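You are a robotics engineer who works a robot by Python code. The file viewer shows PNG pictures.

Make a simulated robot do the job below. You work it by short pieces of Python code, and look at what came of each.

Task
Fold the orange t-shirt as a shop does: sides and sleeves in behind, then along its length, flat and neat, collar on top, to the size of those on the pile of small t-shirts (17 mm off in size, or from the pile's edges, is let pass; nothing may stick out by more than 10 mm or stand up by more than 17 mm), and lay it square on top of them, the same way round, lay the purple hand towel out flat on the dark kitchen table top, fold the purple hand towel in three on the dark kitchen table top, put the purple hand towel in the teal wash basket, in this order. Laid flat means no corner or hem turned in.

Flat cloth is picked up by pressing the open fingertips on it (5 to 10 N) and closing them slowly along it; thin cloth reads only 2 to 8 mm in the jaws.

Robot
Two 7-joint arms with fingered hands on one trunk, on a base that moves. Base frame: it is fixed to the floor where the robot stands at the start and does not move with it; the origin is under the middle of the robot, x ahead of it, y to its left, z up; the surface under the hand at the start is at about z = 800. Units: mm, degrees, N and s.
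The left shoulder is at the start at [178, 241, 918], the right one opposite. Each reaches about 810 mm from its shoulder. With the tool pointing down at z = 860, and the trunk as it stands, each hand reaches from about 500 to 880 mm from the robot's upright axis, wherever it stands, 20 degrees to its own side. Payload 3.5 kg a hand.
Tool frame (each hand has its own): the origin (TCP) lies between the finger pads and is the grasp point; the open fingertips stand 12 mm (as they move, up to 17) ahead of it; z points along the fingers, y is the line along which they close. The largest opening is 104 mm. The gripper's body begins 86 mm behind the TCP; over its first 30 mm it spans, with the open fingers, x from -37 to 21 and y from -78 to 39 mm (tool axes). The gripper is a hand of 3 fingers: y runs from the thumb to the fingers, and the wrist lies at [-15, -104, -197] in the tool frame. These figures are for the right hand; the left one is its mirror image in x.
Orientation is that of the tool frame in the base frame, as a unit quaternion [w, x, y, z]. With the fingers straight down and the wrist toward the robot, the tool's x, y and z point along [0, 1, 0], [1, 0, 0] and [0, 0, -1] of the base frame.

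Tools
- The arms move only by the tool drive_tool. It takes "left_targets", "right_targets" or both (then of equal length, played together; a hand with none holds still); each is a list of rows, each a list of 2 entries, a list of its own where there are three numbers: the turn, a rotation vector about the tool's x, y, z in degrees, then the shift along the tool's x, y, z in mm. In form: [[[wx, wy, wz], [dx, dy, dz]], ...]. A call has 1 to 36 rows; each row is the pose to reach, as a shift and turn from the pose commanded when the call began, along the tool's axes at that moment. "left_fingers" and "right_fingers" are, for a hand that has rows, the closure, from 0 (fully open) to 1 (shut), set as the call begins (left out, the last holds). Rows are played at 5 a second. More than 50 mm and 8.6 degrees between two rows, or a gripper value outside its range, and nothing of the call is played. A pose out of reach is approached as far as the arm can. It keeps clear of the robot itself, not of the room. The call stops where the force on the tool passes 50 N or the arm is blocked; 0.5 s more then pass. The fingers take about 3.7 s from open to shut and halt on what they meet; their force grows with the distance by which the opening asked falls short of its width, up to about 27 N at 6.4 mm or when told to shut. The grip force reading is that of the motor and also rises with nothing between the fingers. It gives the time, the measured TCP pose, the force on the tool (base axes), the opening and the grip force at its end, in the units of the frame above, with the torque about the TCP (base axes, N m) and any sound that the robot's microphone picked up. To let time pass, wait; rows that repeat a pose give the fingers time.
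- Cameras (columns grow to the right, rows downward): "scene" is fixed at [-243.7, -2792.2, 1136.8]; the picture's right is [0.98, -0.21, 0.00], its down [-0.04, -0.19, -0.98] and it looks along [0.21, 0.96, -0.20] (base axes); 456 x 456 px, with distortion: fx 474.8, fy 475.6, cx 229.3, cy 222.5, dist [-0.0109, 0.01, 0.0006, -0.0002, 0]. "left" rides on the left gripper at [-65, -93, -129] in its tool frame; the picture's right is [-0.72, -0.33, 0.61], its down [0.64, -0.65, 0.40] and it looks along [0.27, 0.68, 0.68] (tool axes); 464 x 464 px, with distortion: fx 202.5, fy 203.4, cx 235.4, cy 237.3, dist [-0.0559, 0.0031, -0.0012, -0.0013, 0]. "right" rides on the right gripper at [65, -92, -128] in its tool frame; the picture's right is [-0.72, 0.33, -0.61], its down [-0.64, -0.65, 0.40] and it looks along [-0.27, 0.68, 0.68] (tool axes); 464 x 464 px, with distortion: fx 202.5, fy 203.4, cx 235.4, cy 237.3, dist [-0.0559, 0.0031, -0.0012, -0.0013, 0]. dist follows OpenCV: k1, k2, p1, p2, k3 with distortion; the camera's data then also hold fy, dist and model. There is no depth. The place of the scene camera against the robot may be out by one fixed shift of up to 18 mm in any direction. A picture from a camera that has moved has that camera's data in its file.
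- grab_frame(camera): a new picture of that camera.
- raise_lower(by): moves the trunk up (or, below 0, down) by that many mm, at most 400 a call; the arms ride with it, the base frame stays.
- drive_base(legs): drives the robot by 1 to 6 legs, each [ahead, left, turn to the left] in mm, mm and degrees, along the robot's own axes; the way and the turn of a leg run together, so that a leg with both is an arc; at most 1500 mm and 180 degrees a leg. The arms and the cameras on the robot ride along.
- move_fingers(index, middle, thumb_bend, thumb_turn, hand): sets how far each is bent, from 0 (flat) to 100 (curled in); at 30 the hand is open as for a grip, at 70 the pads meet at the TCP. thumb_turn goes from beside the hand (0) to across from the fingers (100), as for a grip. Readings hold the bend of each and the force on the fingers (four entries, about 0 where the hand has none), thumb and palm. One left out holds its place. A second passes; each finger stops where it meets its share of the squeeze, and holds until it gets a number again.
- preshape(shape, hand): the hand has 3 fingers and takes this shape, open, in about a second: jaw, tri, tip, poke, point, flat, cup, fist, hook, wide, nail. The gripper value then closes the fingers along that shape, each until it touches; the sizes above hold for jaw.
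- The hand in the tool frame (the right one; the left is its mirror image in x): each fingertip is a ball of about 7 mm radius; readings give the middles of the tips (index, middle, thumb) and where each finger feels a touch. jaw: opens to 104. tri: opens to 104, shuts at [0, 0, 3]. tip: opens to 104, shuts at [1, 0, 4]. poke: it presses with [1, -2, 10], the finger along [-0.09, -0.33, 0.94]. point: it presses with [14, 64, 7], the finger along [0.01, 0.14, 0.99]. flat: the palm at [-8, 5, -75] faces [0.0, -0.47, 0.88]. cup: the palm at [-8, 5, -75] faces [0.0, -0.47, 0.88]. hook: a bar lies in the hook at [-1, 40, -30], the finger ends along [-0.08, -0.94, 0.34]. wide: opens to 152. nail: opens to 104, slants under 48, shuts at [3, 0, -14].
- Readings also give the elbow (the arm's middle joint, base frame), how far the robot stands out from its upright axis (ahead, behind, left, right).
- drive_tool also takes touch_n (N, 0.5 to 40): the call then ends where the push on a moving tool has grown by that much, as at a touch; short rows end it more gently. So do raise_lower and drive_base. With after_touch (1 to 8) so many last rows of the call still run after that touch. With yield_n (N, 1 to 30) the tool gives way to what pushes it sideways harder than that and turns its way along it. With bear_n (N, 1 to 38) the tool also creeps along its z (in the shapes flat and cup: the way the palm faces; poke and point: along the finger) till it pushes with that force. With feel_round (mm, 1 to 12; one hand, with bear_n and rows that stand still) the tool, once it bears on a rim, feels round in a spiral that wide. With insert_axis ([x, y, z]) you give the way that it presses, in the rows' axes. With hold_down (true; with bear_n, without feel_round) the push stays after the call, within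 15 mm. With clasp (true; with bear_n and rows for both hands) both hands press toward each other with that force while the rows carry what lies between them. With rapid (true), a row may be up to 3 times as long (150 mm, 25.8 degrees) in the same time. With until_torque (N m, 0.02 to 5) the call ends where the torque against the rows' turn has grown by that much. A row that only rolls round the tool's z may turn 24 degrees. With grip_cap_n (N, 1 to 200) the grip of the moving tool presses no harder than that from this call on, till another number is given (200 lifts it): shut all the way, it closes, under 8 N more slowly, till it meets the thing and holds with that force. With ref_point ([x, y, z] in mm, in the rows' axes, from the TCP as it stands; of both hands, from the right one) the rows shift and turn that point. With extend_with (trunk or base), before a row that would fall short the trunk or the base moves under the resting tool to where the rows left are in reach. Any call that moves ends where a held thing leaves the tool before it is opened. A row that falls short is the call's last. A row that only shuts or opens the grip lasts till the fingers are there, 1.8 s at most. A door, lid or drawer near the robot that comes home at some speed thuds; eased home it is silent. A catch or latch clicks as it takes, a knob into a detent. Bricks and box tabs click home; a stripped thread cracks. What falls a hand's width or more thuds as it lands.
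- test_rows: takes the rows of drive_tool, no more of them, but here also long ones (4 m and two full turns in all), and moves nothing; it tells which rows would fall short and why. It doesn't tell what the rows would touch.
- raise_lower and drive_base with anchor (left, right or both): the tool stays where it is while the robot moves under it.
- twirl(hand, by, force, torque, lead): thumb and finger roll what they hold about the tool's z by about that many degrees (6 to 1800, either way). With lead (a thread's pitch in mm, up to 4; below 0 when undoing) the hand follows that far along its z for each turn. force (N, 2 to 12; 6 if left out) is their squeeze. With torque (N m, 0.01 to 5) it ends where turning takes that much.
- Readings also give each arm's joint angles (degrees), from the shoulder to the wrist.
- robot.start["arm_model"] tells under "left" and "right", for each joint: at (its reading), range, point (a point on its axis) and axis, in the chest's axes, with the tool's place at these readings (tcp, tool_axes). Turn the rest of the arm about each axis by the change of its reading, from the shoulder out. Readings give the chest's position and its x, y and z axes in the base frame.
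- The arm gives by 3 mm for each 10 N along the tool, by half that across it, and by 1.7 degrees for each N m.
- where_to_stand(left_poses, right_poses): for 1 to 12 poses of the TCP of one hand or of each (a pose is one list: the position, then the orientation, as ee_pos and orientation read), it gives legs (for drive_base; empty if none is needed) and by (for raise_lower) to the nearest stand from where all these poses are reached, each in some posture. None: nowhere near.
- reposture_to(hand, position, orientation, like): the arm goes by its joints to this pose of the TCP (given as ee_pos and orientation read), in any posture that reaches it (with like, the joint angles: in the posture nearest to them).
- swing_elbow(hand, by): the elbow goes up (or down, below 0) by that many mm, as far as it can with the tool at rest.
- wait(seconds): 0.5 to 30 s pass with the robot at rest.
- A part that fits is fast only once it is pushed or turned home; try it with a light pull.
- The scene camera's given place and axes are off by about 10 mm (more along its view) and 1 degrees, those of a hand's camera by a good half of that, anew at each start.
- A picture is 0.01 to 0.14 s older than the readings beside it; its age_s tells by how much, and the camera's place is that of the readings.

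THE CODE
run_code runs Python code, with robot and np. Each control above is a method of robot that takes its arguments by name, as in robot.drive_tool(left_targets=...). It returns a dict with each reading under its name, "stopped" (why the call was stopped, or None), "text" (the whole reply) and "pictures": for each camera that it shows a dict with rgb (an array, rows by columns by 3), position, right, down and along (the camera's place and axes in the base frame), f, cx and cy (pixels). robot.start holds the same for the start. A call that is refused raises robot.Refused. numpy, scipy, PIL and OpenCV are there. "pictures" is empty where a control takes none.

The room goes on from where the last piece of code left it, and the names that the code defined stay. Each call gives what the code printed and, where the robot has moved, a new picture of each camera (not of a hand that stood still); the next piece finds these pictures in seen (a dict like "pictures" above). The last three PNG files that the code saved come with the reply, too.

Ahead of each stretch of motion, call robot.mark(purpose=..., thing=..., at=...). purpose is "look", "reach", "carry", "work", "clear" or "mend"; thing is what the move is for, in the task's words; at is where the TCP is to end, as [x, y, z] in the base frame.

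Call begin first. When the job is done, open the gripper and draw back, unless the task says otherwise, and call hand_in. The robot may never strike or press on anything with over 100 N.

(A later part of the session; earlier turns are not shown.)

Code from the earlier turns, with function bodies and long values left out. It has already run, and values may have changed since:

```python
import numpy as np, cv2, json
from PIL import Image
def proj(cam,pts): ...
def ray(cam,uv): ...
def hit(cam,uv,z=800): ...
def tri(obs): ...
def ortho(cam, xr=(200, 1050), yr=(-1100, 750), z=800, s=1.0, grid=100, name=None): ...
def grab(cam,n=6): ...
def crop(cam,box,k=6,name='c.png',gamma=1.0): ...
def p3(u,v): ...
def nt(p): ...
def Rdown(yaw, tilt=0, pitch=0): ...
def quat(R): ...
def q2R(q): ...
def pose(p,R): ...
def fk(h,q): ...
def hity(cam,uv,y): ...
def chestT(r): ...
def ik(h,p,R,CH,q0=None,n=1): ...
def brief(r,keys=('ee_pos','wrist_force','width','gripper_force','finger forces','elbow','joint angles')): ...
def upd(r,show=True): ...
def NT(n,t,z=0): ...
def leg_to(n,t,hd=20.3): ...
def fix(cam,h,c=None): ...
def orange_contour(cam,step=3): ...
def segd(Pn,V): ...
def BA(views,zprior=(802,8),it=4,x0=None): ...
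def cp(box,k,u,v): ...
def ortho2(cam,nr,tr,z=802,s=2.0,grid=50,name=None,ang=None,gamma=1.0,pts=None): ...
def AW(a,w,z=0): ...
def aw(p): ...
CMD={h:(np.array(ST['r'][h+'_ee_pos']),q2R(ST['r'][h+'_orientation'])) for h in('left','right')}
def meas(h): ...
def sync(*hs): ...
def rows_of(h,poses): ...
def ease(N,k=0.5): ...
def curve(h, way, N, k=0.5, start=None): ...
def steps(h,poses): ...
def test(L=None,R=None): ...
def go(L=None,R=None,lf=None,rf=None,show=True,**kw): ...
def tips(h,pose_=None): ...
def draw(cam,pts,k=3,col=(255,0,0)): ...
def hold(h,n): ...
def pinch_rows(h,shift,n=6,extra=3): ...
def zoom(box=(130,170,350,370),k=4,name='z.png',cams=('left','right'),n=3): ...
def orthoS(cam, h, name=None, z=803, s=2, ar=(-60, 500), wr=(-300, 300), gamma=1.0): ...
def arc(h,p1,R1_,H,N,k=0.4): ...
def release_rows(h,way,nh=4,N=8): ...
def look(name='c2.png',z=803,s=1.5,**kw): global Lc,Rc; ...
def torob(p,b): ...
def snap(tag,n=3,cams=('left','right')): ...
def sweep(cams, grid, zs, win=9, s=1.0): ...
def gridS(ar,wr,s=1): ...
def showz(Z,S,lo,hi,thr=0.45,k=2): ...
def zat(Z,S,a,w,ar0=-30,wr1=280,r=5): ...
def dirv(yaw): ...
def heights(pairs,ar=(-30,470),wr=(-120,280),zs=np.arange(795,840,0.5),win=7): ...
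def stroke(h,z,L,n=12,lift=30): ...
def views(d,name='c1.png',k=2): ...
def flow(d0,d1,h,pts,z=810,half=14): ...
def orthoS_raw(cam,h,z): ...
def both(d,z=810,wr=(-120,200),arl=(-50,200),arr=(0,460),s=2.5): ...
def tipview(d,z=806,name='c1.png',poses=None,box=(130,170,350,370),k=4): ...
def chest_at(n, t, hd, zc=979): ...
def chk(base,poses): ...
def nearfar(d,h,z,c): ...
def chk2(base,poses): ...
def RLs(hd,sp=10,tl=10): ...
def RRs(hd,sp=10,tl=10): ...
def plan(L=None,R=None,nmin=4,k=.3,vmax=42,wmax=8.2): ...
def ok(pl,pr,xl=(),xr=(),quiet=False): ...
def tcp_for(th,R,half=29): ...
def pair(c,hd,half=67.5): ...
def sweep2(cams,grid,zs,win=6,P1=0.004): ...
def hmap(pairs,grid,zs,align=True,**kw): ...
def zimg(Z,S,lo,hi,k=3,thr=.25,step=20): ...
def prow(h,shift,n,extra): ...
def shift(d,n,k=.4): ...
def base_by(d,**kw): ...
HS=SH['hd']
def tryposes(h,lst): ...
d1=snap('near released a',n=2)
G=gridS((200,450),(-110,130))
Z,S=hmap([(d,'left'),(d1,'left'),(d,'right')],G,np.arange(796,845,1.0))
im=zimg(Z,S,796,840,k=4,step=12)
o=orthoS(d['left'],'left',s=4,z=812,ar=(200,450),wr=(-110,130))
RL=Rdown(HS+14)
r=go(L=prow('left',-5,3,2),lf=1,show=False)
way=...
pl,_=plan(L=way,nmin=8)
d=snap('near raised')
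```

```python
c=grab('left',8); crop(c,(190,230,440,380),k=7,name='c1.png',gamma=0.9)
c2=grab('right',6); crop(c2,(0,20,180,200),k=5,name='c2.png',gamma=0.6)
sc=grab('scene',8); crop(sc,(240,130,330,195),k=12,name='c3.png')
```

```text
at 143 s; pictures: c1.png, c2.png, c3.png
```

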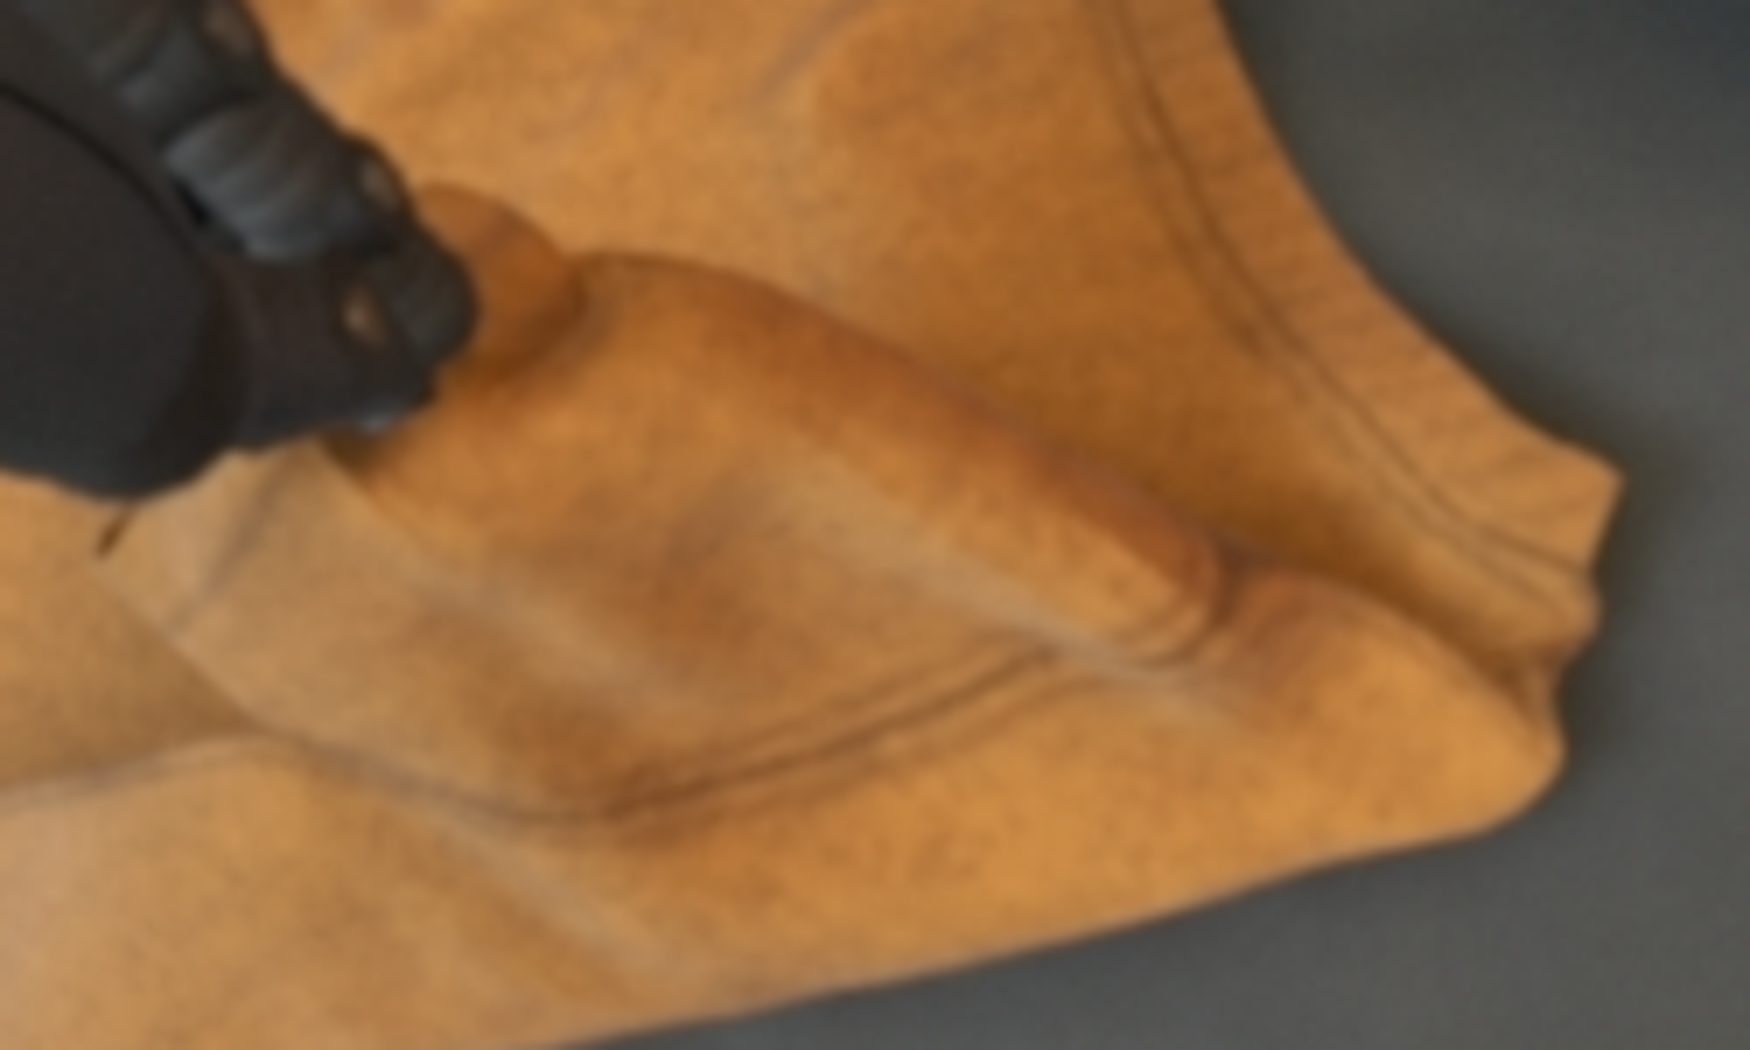

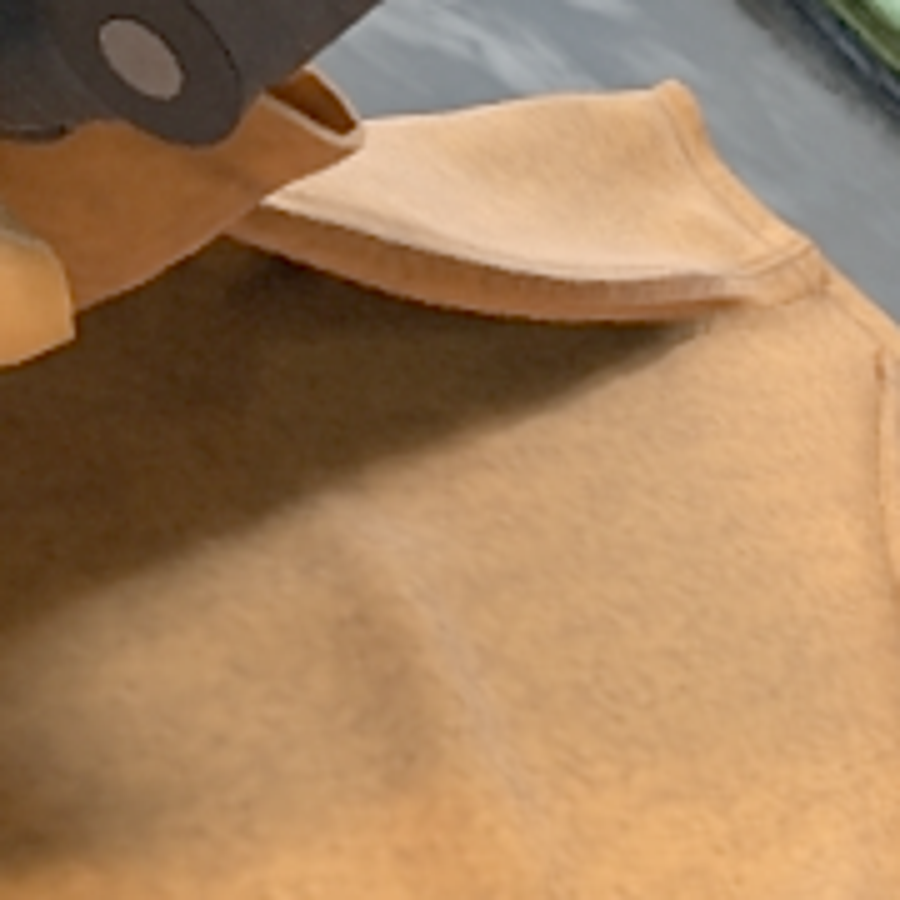

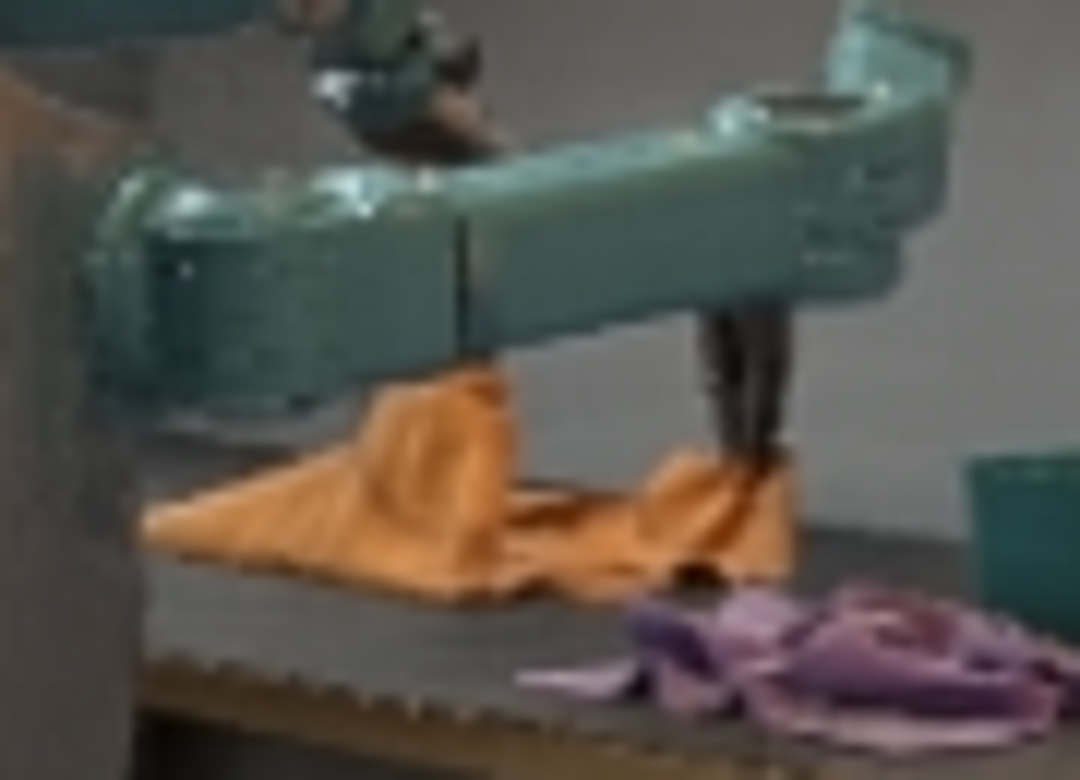

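```python
pl,_=plan(L=[(AW(305,-12,925),Rdown(HS+22))],nmin=4)
if ok(pl,None,quiet=True): go(L=pl)
d=snap('near raised2',n=5); views(d)
crop(d['left'],(190,230,440,380),k=7,name='c2.png',gamma=0.9)
```

```text
stopped: None t 144.5 base [219.3, -314.5, 43.0] chest [316.0, -224.0, 980.3]
  left ee_pos [718.5, -6.2, 925.0] | wrist_force [-0.6, -0.4, -0.3] | width 0.0 | gripper_force 27.4 | finger forces [0.2, 0.0, 0.0, 0.0, 0.0, 0.1] | elbow [406.0, 107.0, 1088.0] | joint angles [134.3, -6.1, -87.0, 77.9, 75.4, -88.9, 80.6]
  right ee_pos [896.1, 32.3, 861.8] | wrist_force [-0.2, 0.3, -0.8] | width 0.0 | gripper_force 26.3 | finger forces [0.1, 0.1, 0.1, 0.0, 0.0, 0.0] | elbow [784.0, -308.0, 1012.0] | joint angles [119.9, 33.2, -87.4, 55.1, 111.7, -68.1, -34.7]
at 145 s; pictures: scene, left, c1.png, c2.png
```

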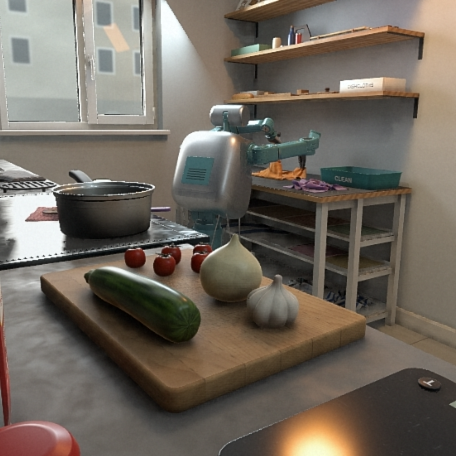

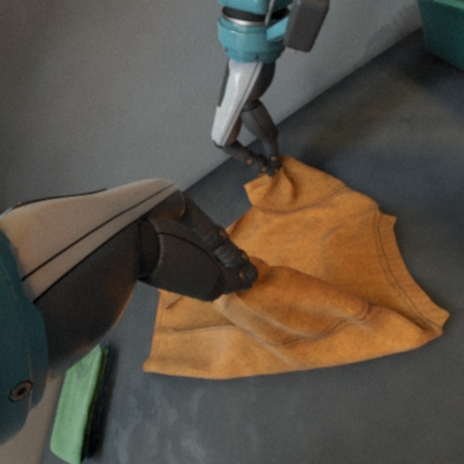

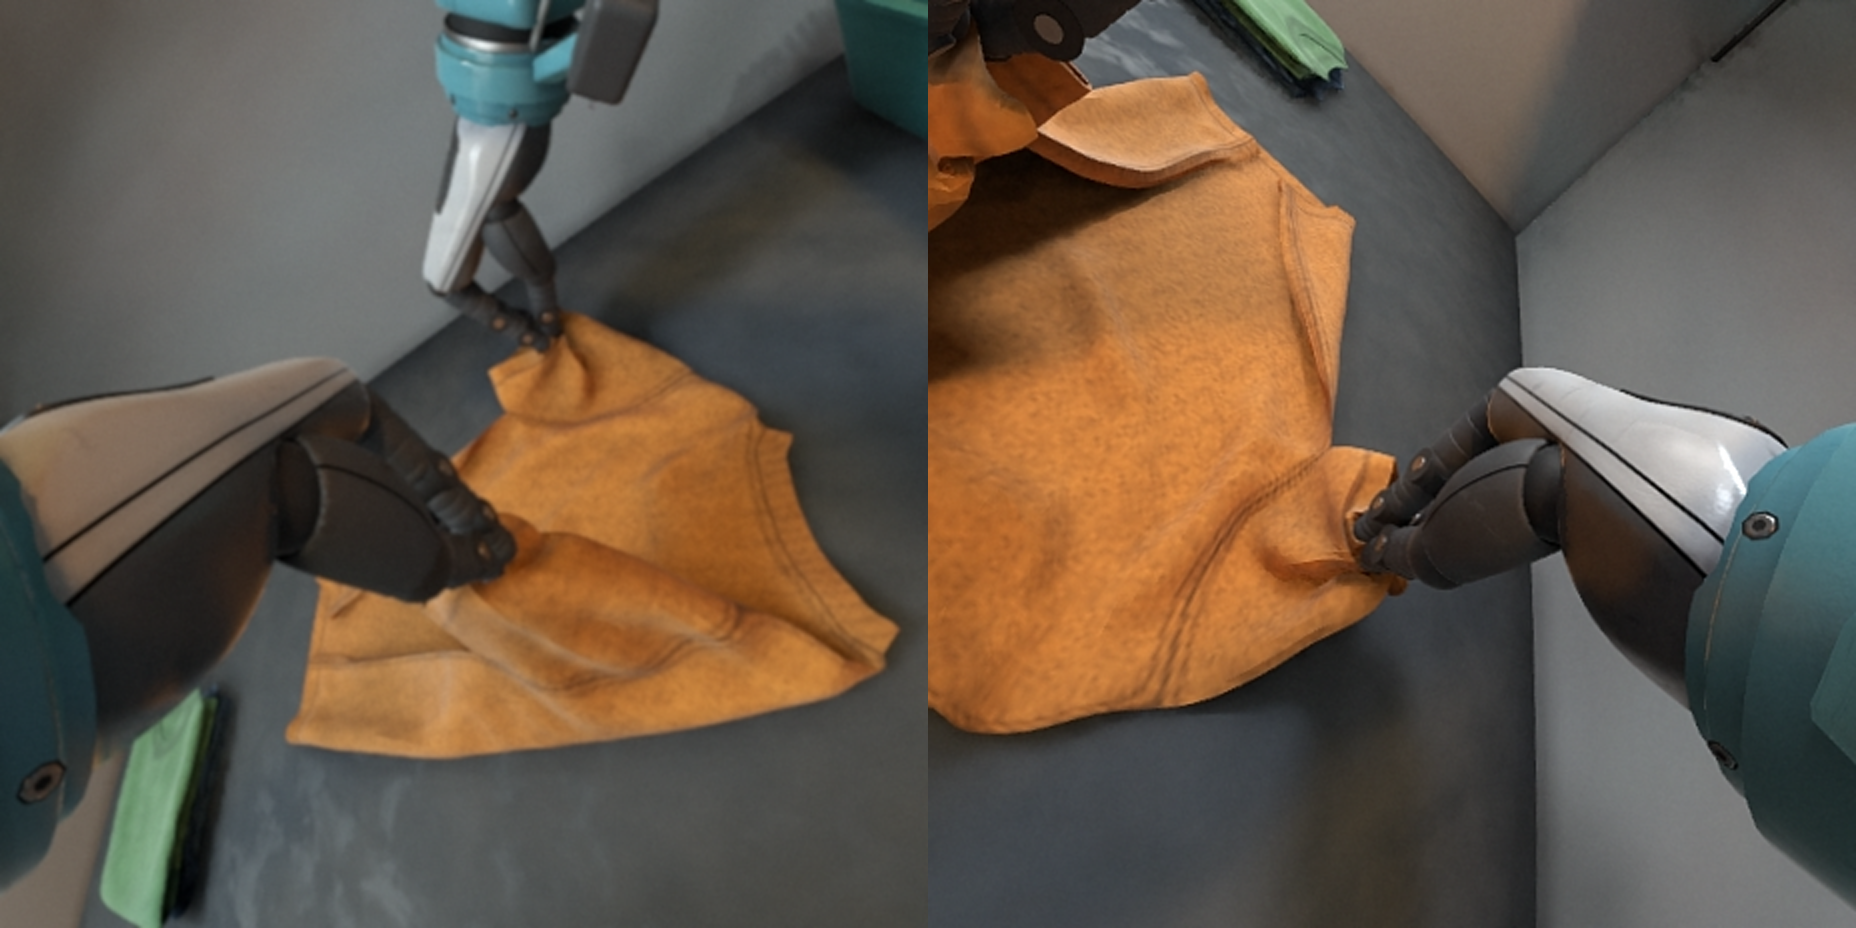

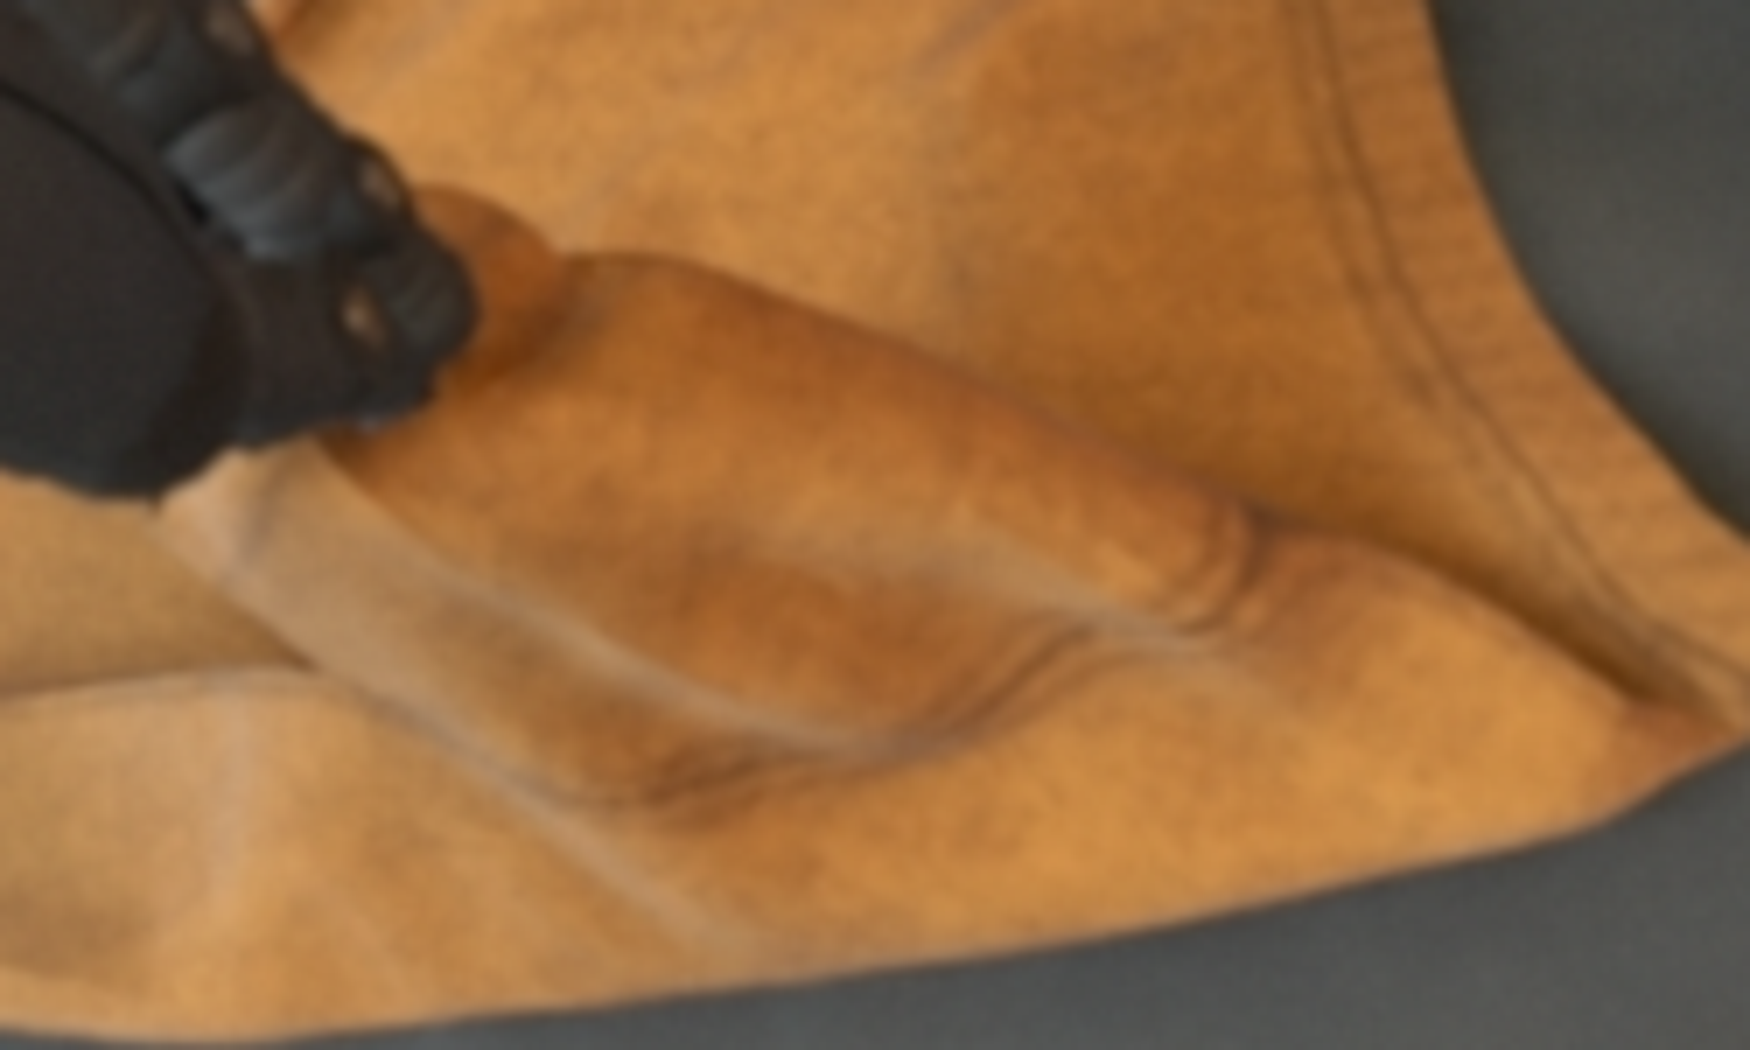

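```python
c2=grab('right',8); crop(c2,(0,10,110,135),k=8,name='c2.png',gamma=0.7)
sc=grab('scene',8); crop(sc,(240,130,330,195),k=12,name='c3.png')
```

```text
at 145 s; pictures: c2.png, c3.png
```

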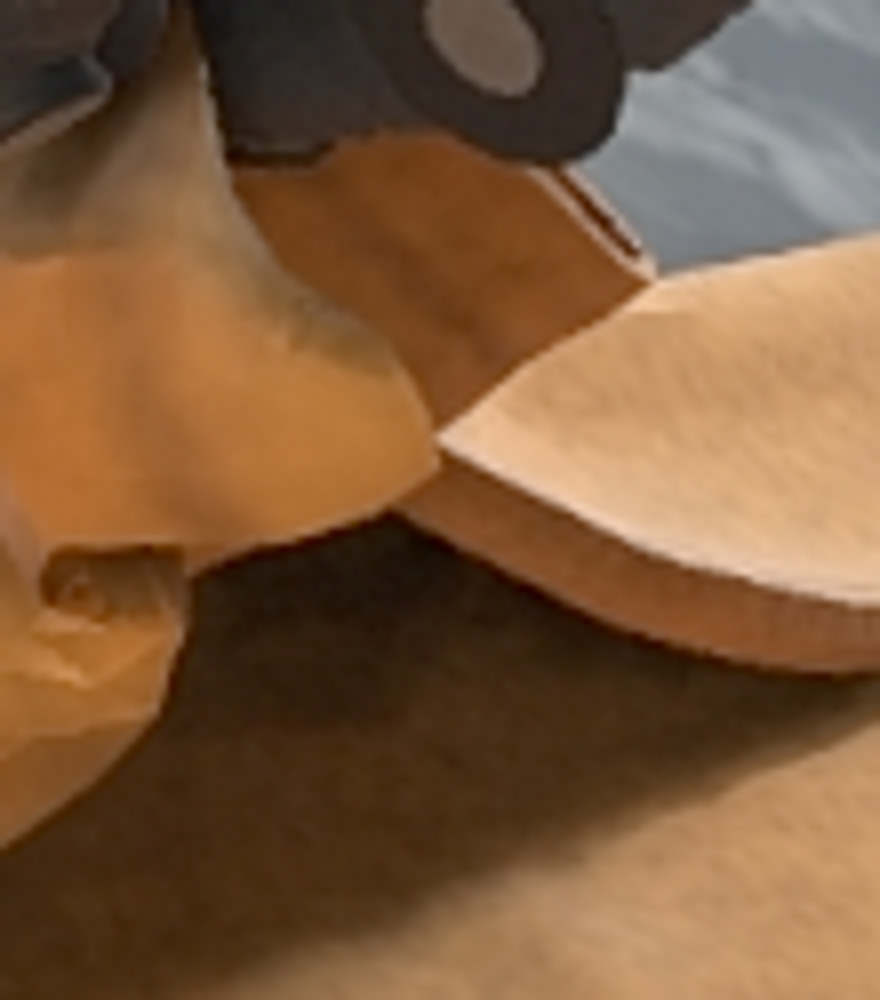

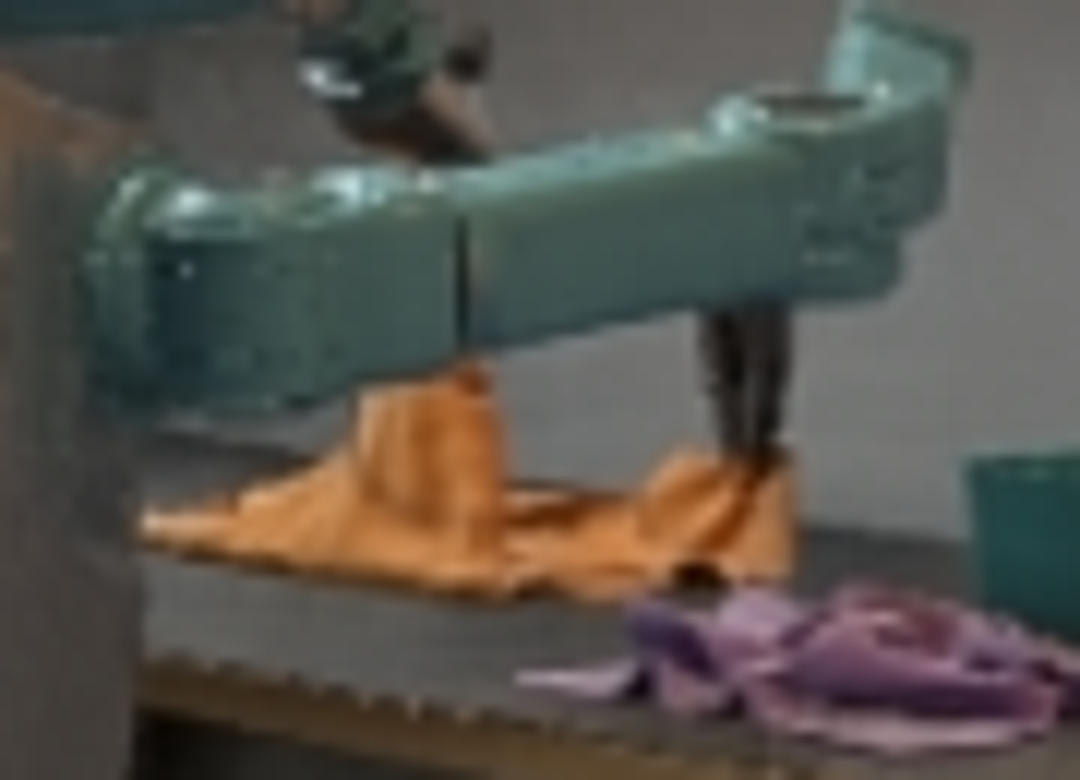

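```python
robot.mark(purpose='mend',thing='near sleeve of the orange t-shirt',at=AW(320,46,824).tolist())
way=[(AW(326,0,905),Rdown(HS+16)),(AW(341,18,865),Rdown(HS+8)),(AW(343,27,835),Rdown(HS+6)),(AW(337,35,825),Rdown(HS+8)),(AW(320,46,824),Rdown(HS+14))]
pl,_=plan(L=way,nmin=13)
if ok(pl,None,quiet=True): go(L=pl)
d=snap('near relaid',n=4); views(d)
both(d,z=808,wr=(-140,200),arl=(100,460),arr=(100,460),s=2.5)
```

```text
stopped: None t 147.7 base [219.3, -314.5, 43.0] chest [316.1, -223.9, 980.1]
  left ee_pos [778.4, -3.6, 823.9] | wrist_force [-0.1, 0.4, 0.0] | width 0.0 | gripper_force 26.7 | finger forces [0.0, 0.1, 0.1, 0.0, 0.0, 0.1] | elbow [436.0, 92.0, 1015.0] | joint angles [120.5, -12.4, -91.6, 65.9, 64.5, -76.0, 70.6]
  right ee_pos [896.1, 32.4, 861.7] | wrist_force [-0.1, 0.2, -0.5] | width 0.0 | gripper_force 26.3 | finger forces [0.0, 0.0, 0.0, 0.0, 0.0, 0.0] | elbow [784.0, -308.0, 1011.0] | joint angles [119.9, 33.2, -87.4, 55.1, 111.7, -68.1, -34.7]
at 148 s; pictures: scene, left, c1.png, c2.png
```

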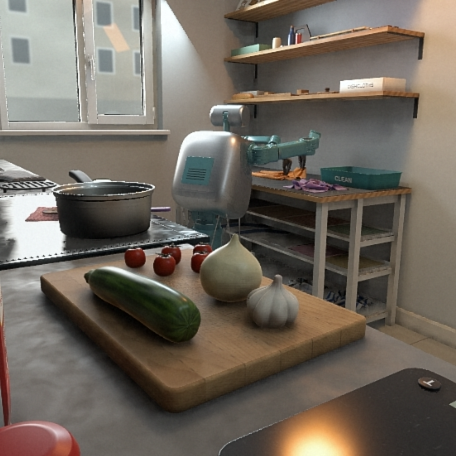

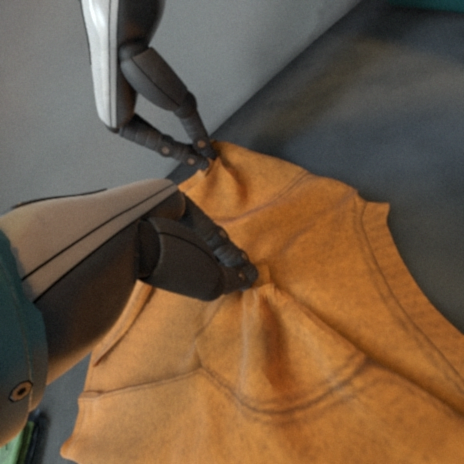

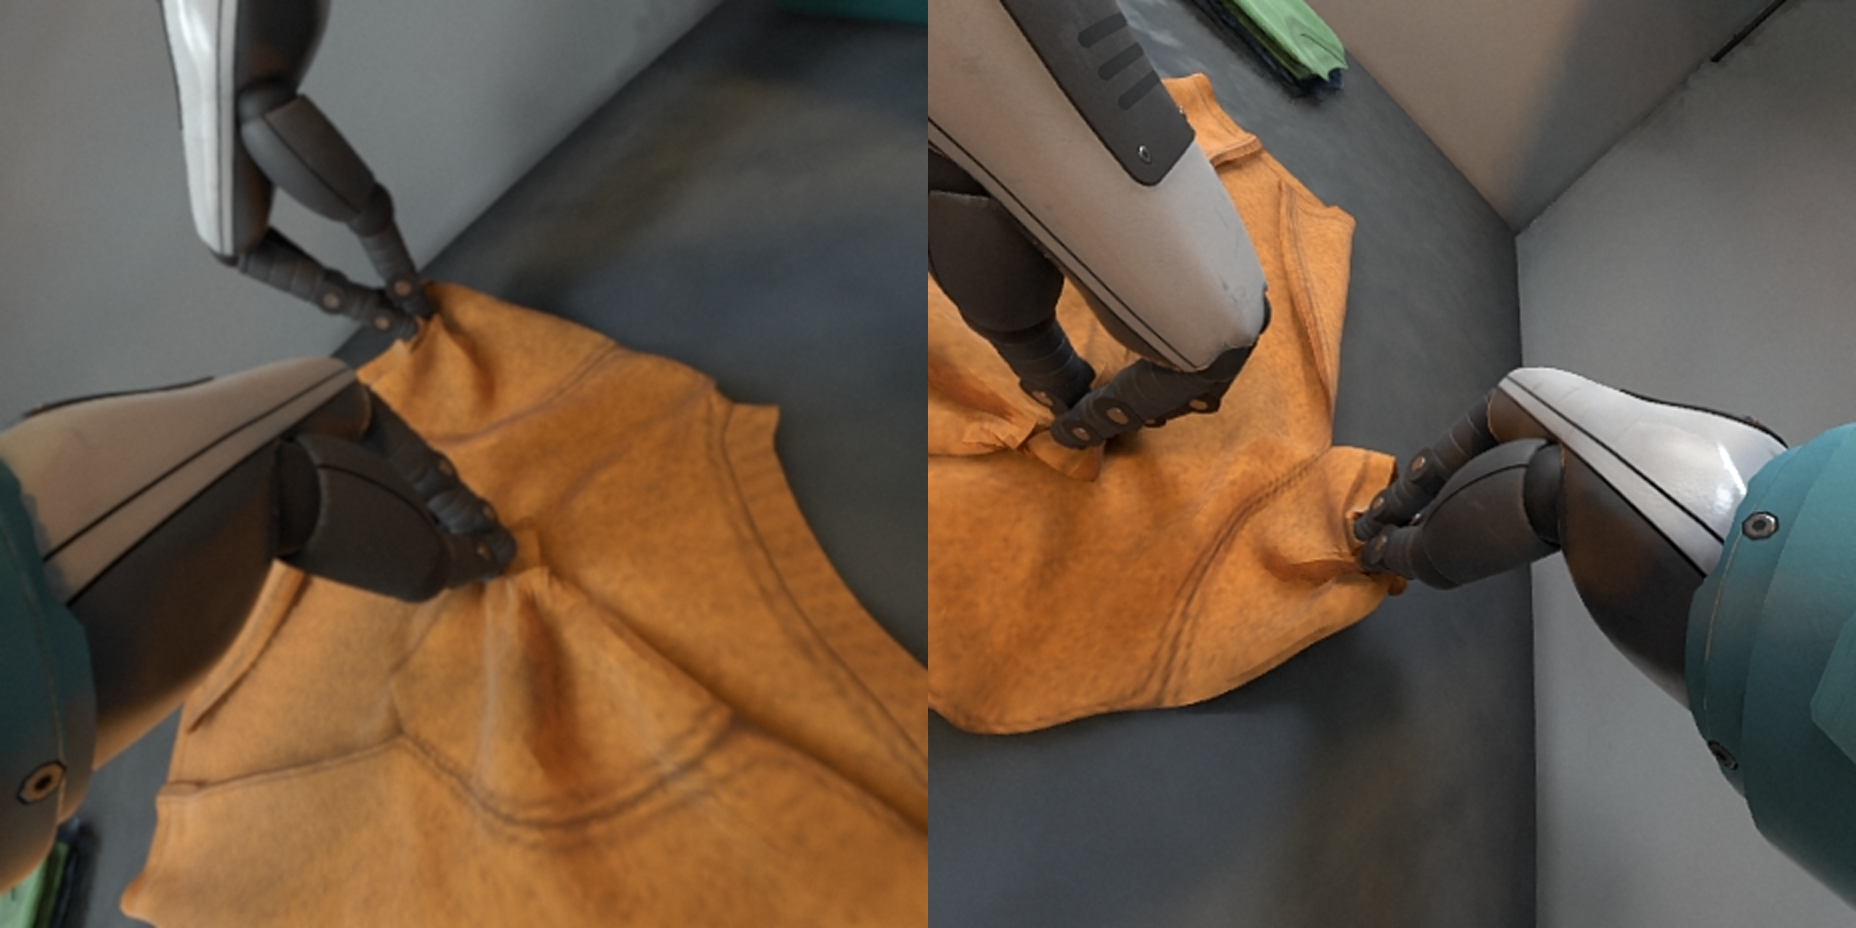

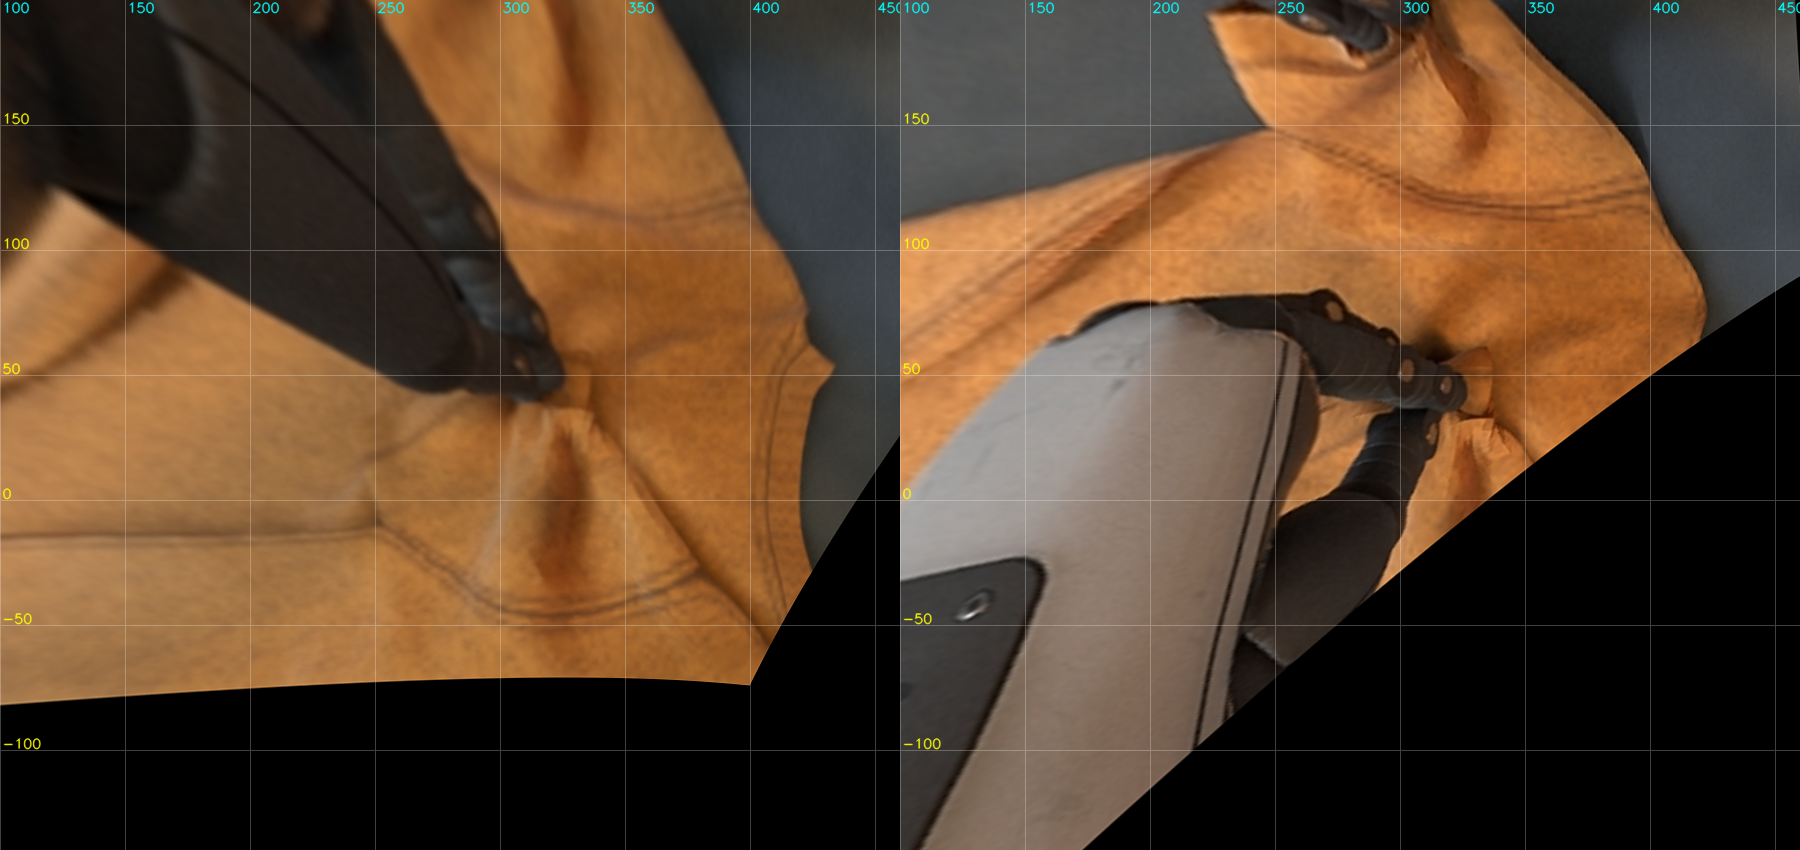

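```python
RL=CMD['left'][1]
robot.mark(purpose='clear',thing='near sleeve of the orange t-shirt',at=AW(300,-25,880).tolist())
rows=[(AW(322,48,822.5),RL),(AW(324,52,822),RL),(AW(326,58,822),RL),(AW(328,66,822),RL),(AW(330,74,822),RL),(AW(331,80,827),RL),(AW(330,78,845),RL)]
if ok(rows,None,quiet=True):
    go(L=rows,lf=0.8,show=False)
    d1=snap('near released2a',n=2)
    pl,_=plan(L=[(AW(322,40,870),RL),(AW(300,-25,880),Rdown(HS+8))],nmin=5)
    go(L=pl); d=snap('near released2'); views(d)
    G=gridS((200,450),(-110,130))
    Z,S=hmap([(d,'left'),(d1,'left'),(d,'right')],G,np.arange(796,845,1.0))
    im=zimg(Z,S,796,840,k=4,step=12)
    o=orthoS(d['left'],'left',s=4,z=808,ar=(200,450),wr=(-110,130))
    Image.fromarray(np.hstack([im,o])).save('c2.png')
```

```text
stopped: None t 151.0 base [219.3, -314.5, 43.0] chest [316.0, -224.1, 980.5]
  left ee_pos [703.9, -5.3, 879.9] | wrist_force [1.2, 0.9, -0.3] | width 20.4 | gripper_force 0.2 | finger forces [0.0, 0.1, 0.1, 0.1, 0.1, 0.0] | elbow [393.0, 149.0, 1047.0] | joint angles [125.6, 1.3, -85.3, 90.3, 68.7, -83.1, 73.3]
  right ee_pos [896.1, 32.3, 861.7] | wrist_force [0.6, 0.1, -0.5] | width 0.0 | gripper_force 27.0 | finger forces [0.1, 0.0, 0.1, 0.0, 0.0, 0.0] | elbow [784.0, -308.0, 1012.0] | joint angles [119.9, 33.2, -87.4, 55.1, 111.7, -68.1, -34.7]
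shift -1; shift -1;
at 151 s; pictures: scene, left, c1.png, c2.png
```

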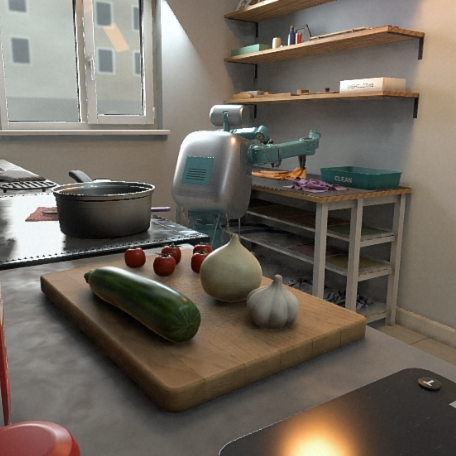

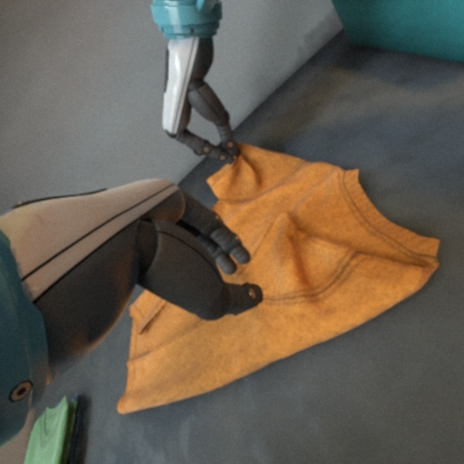

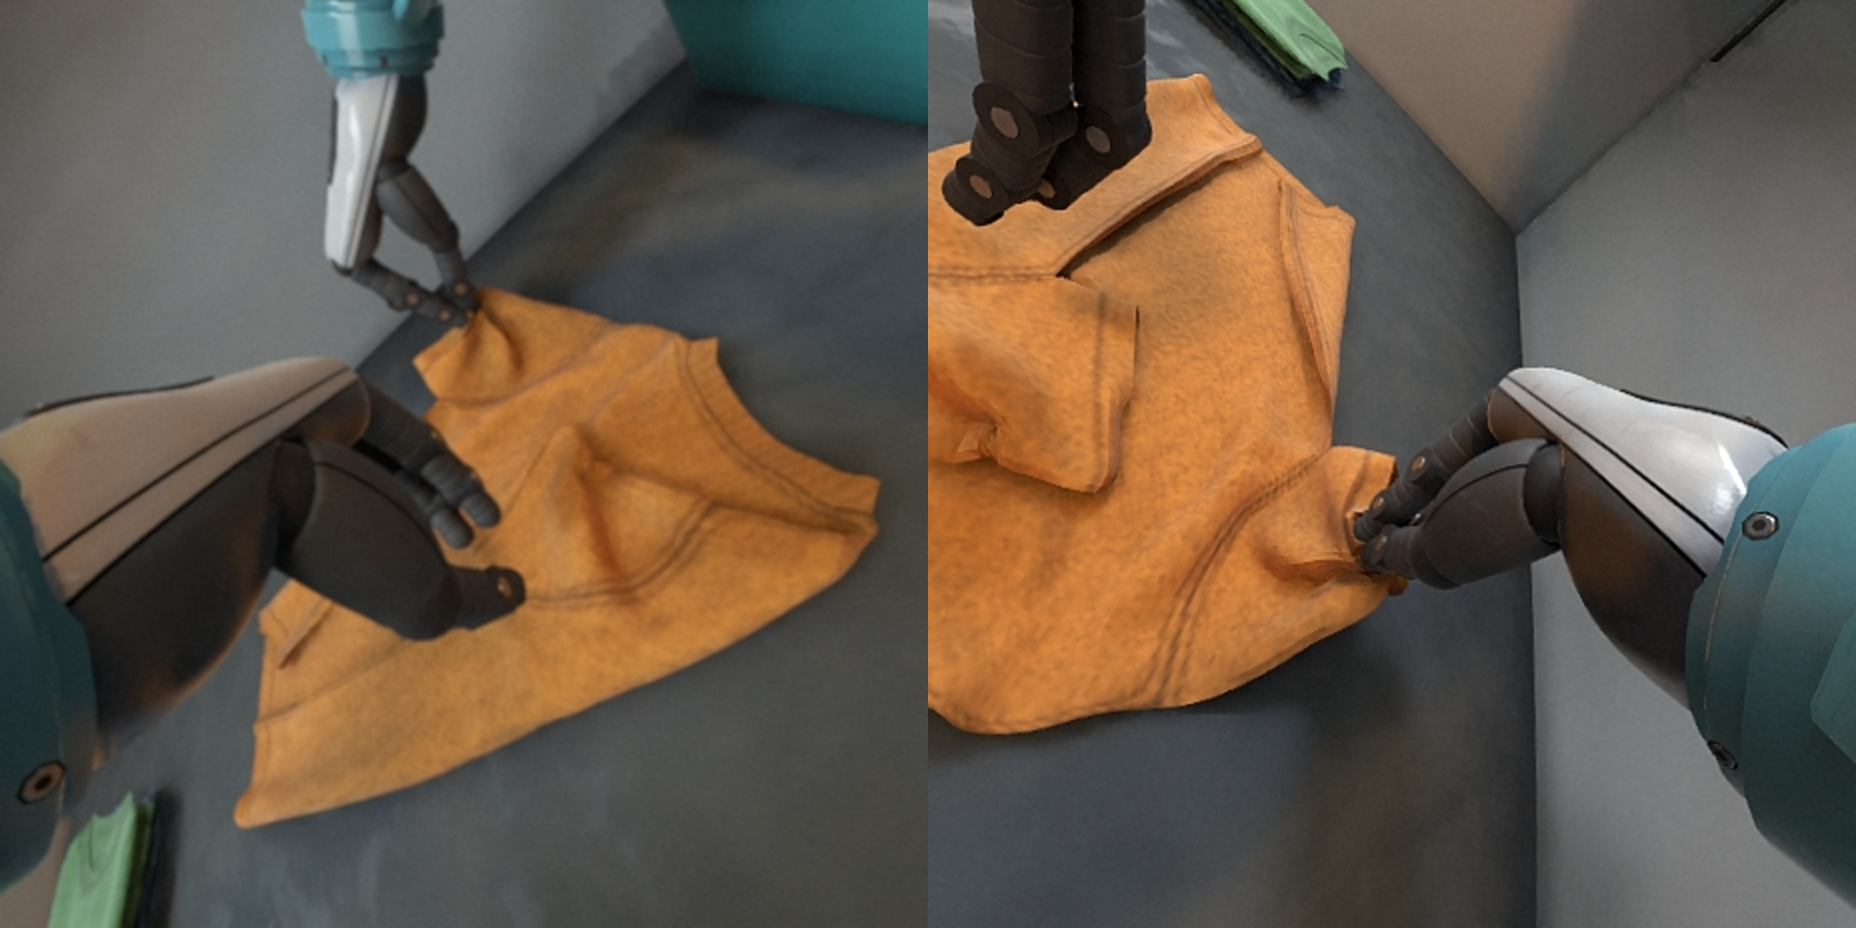

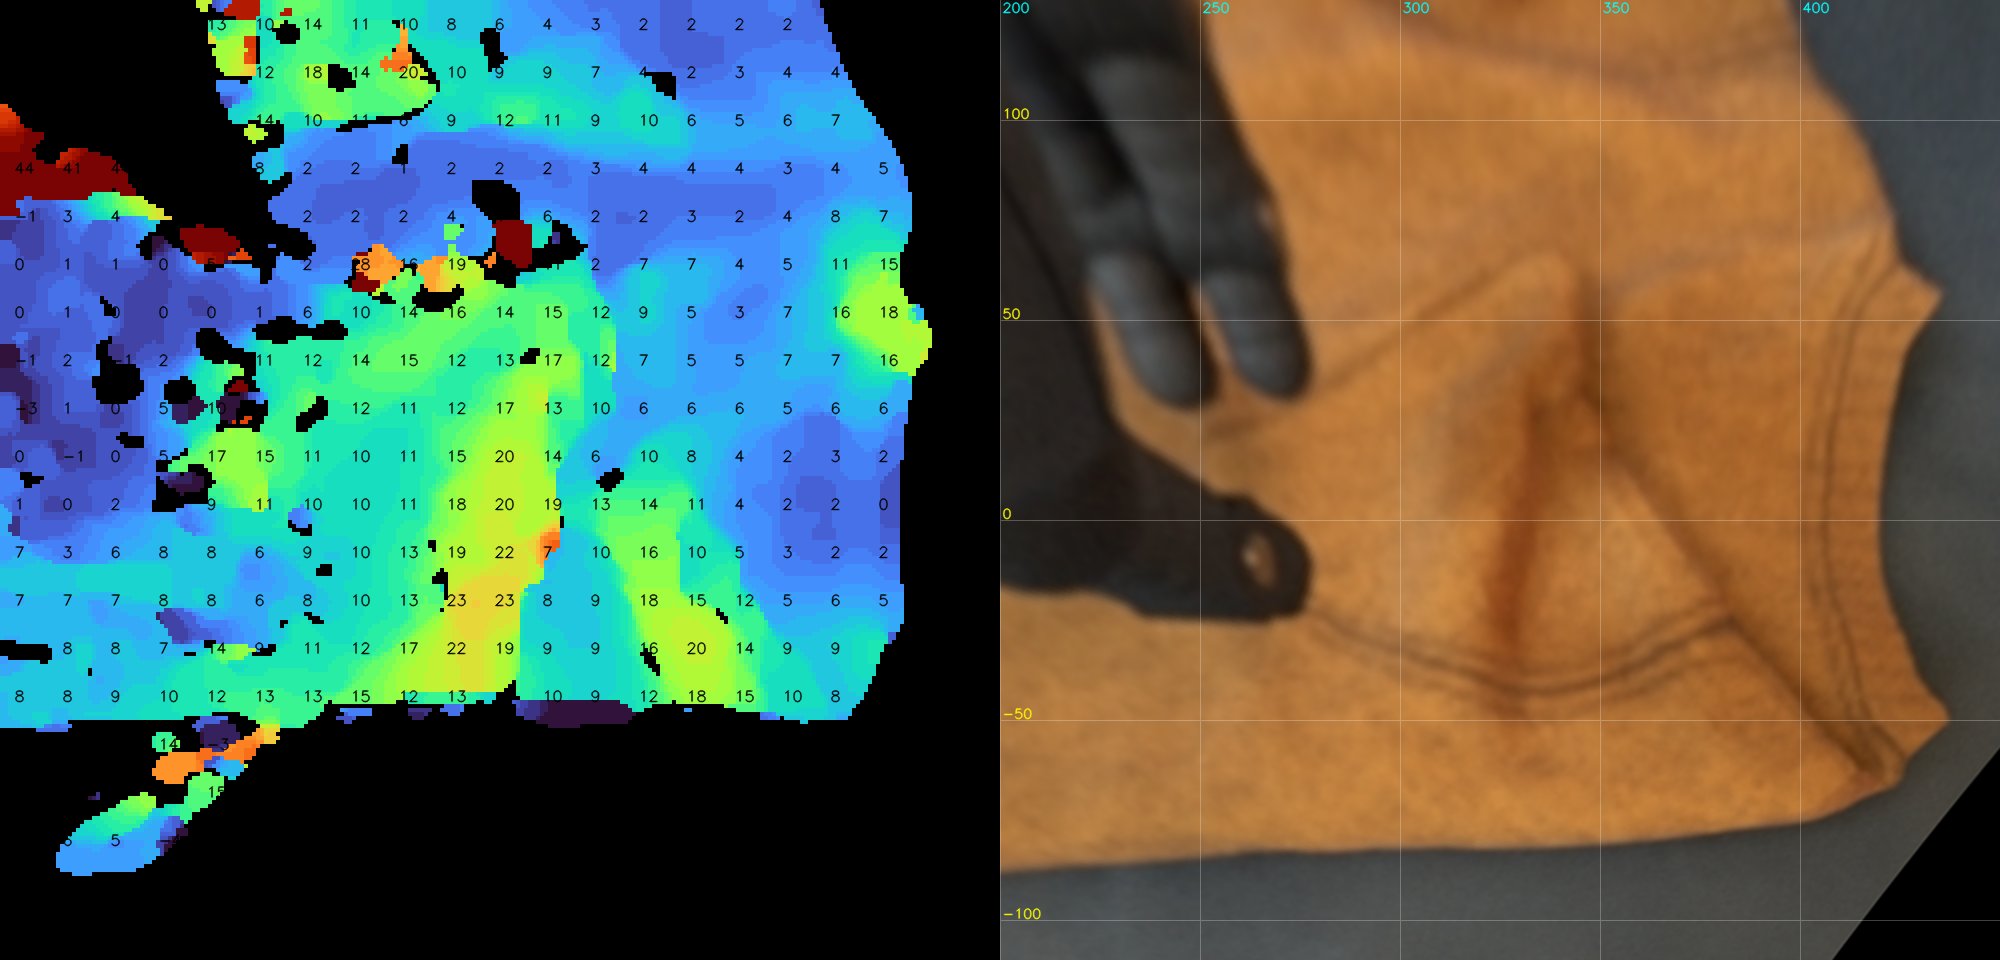

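```python
c2=grab('right',8); crop(c2,(0,160,110,260),k=9,name='c2.png',gamma=0.8)
c=grab('left',8); crop(c,(250,195,370,315),k=8,name='c1.png',gamma=0.9)
```

```text
at 151 s; pictures: c2.png, c1.png
```

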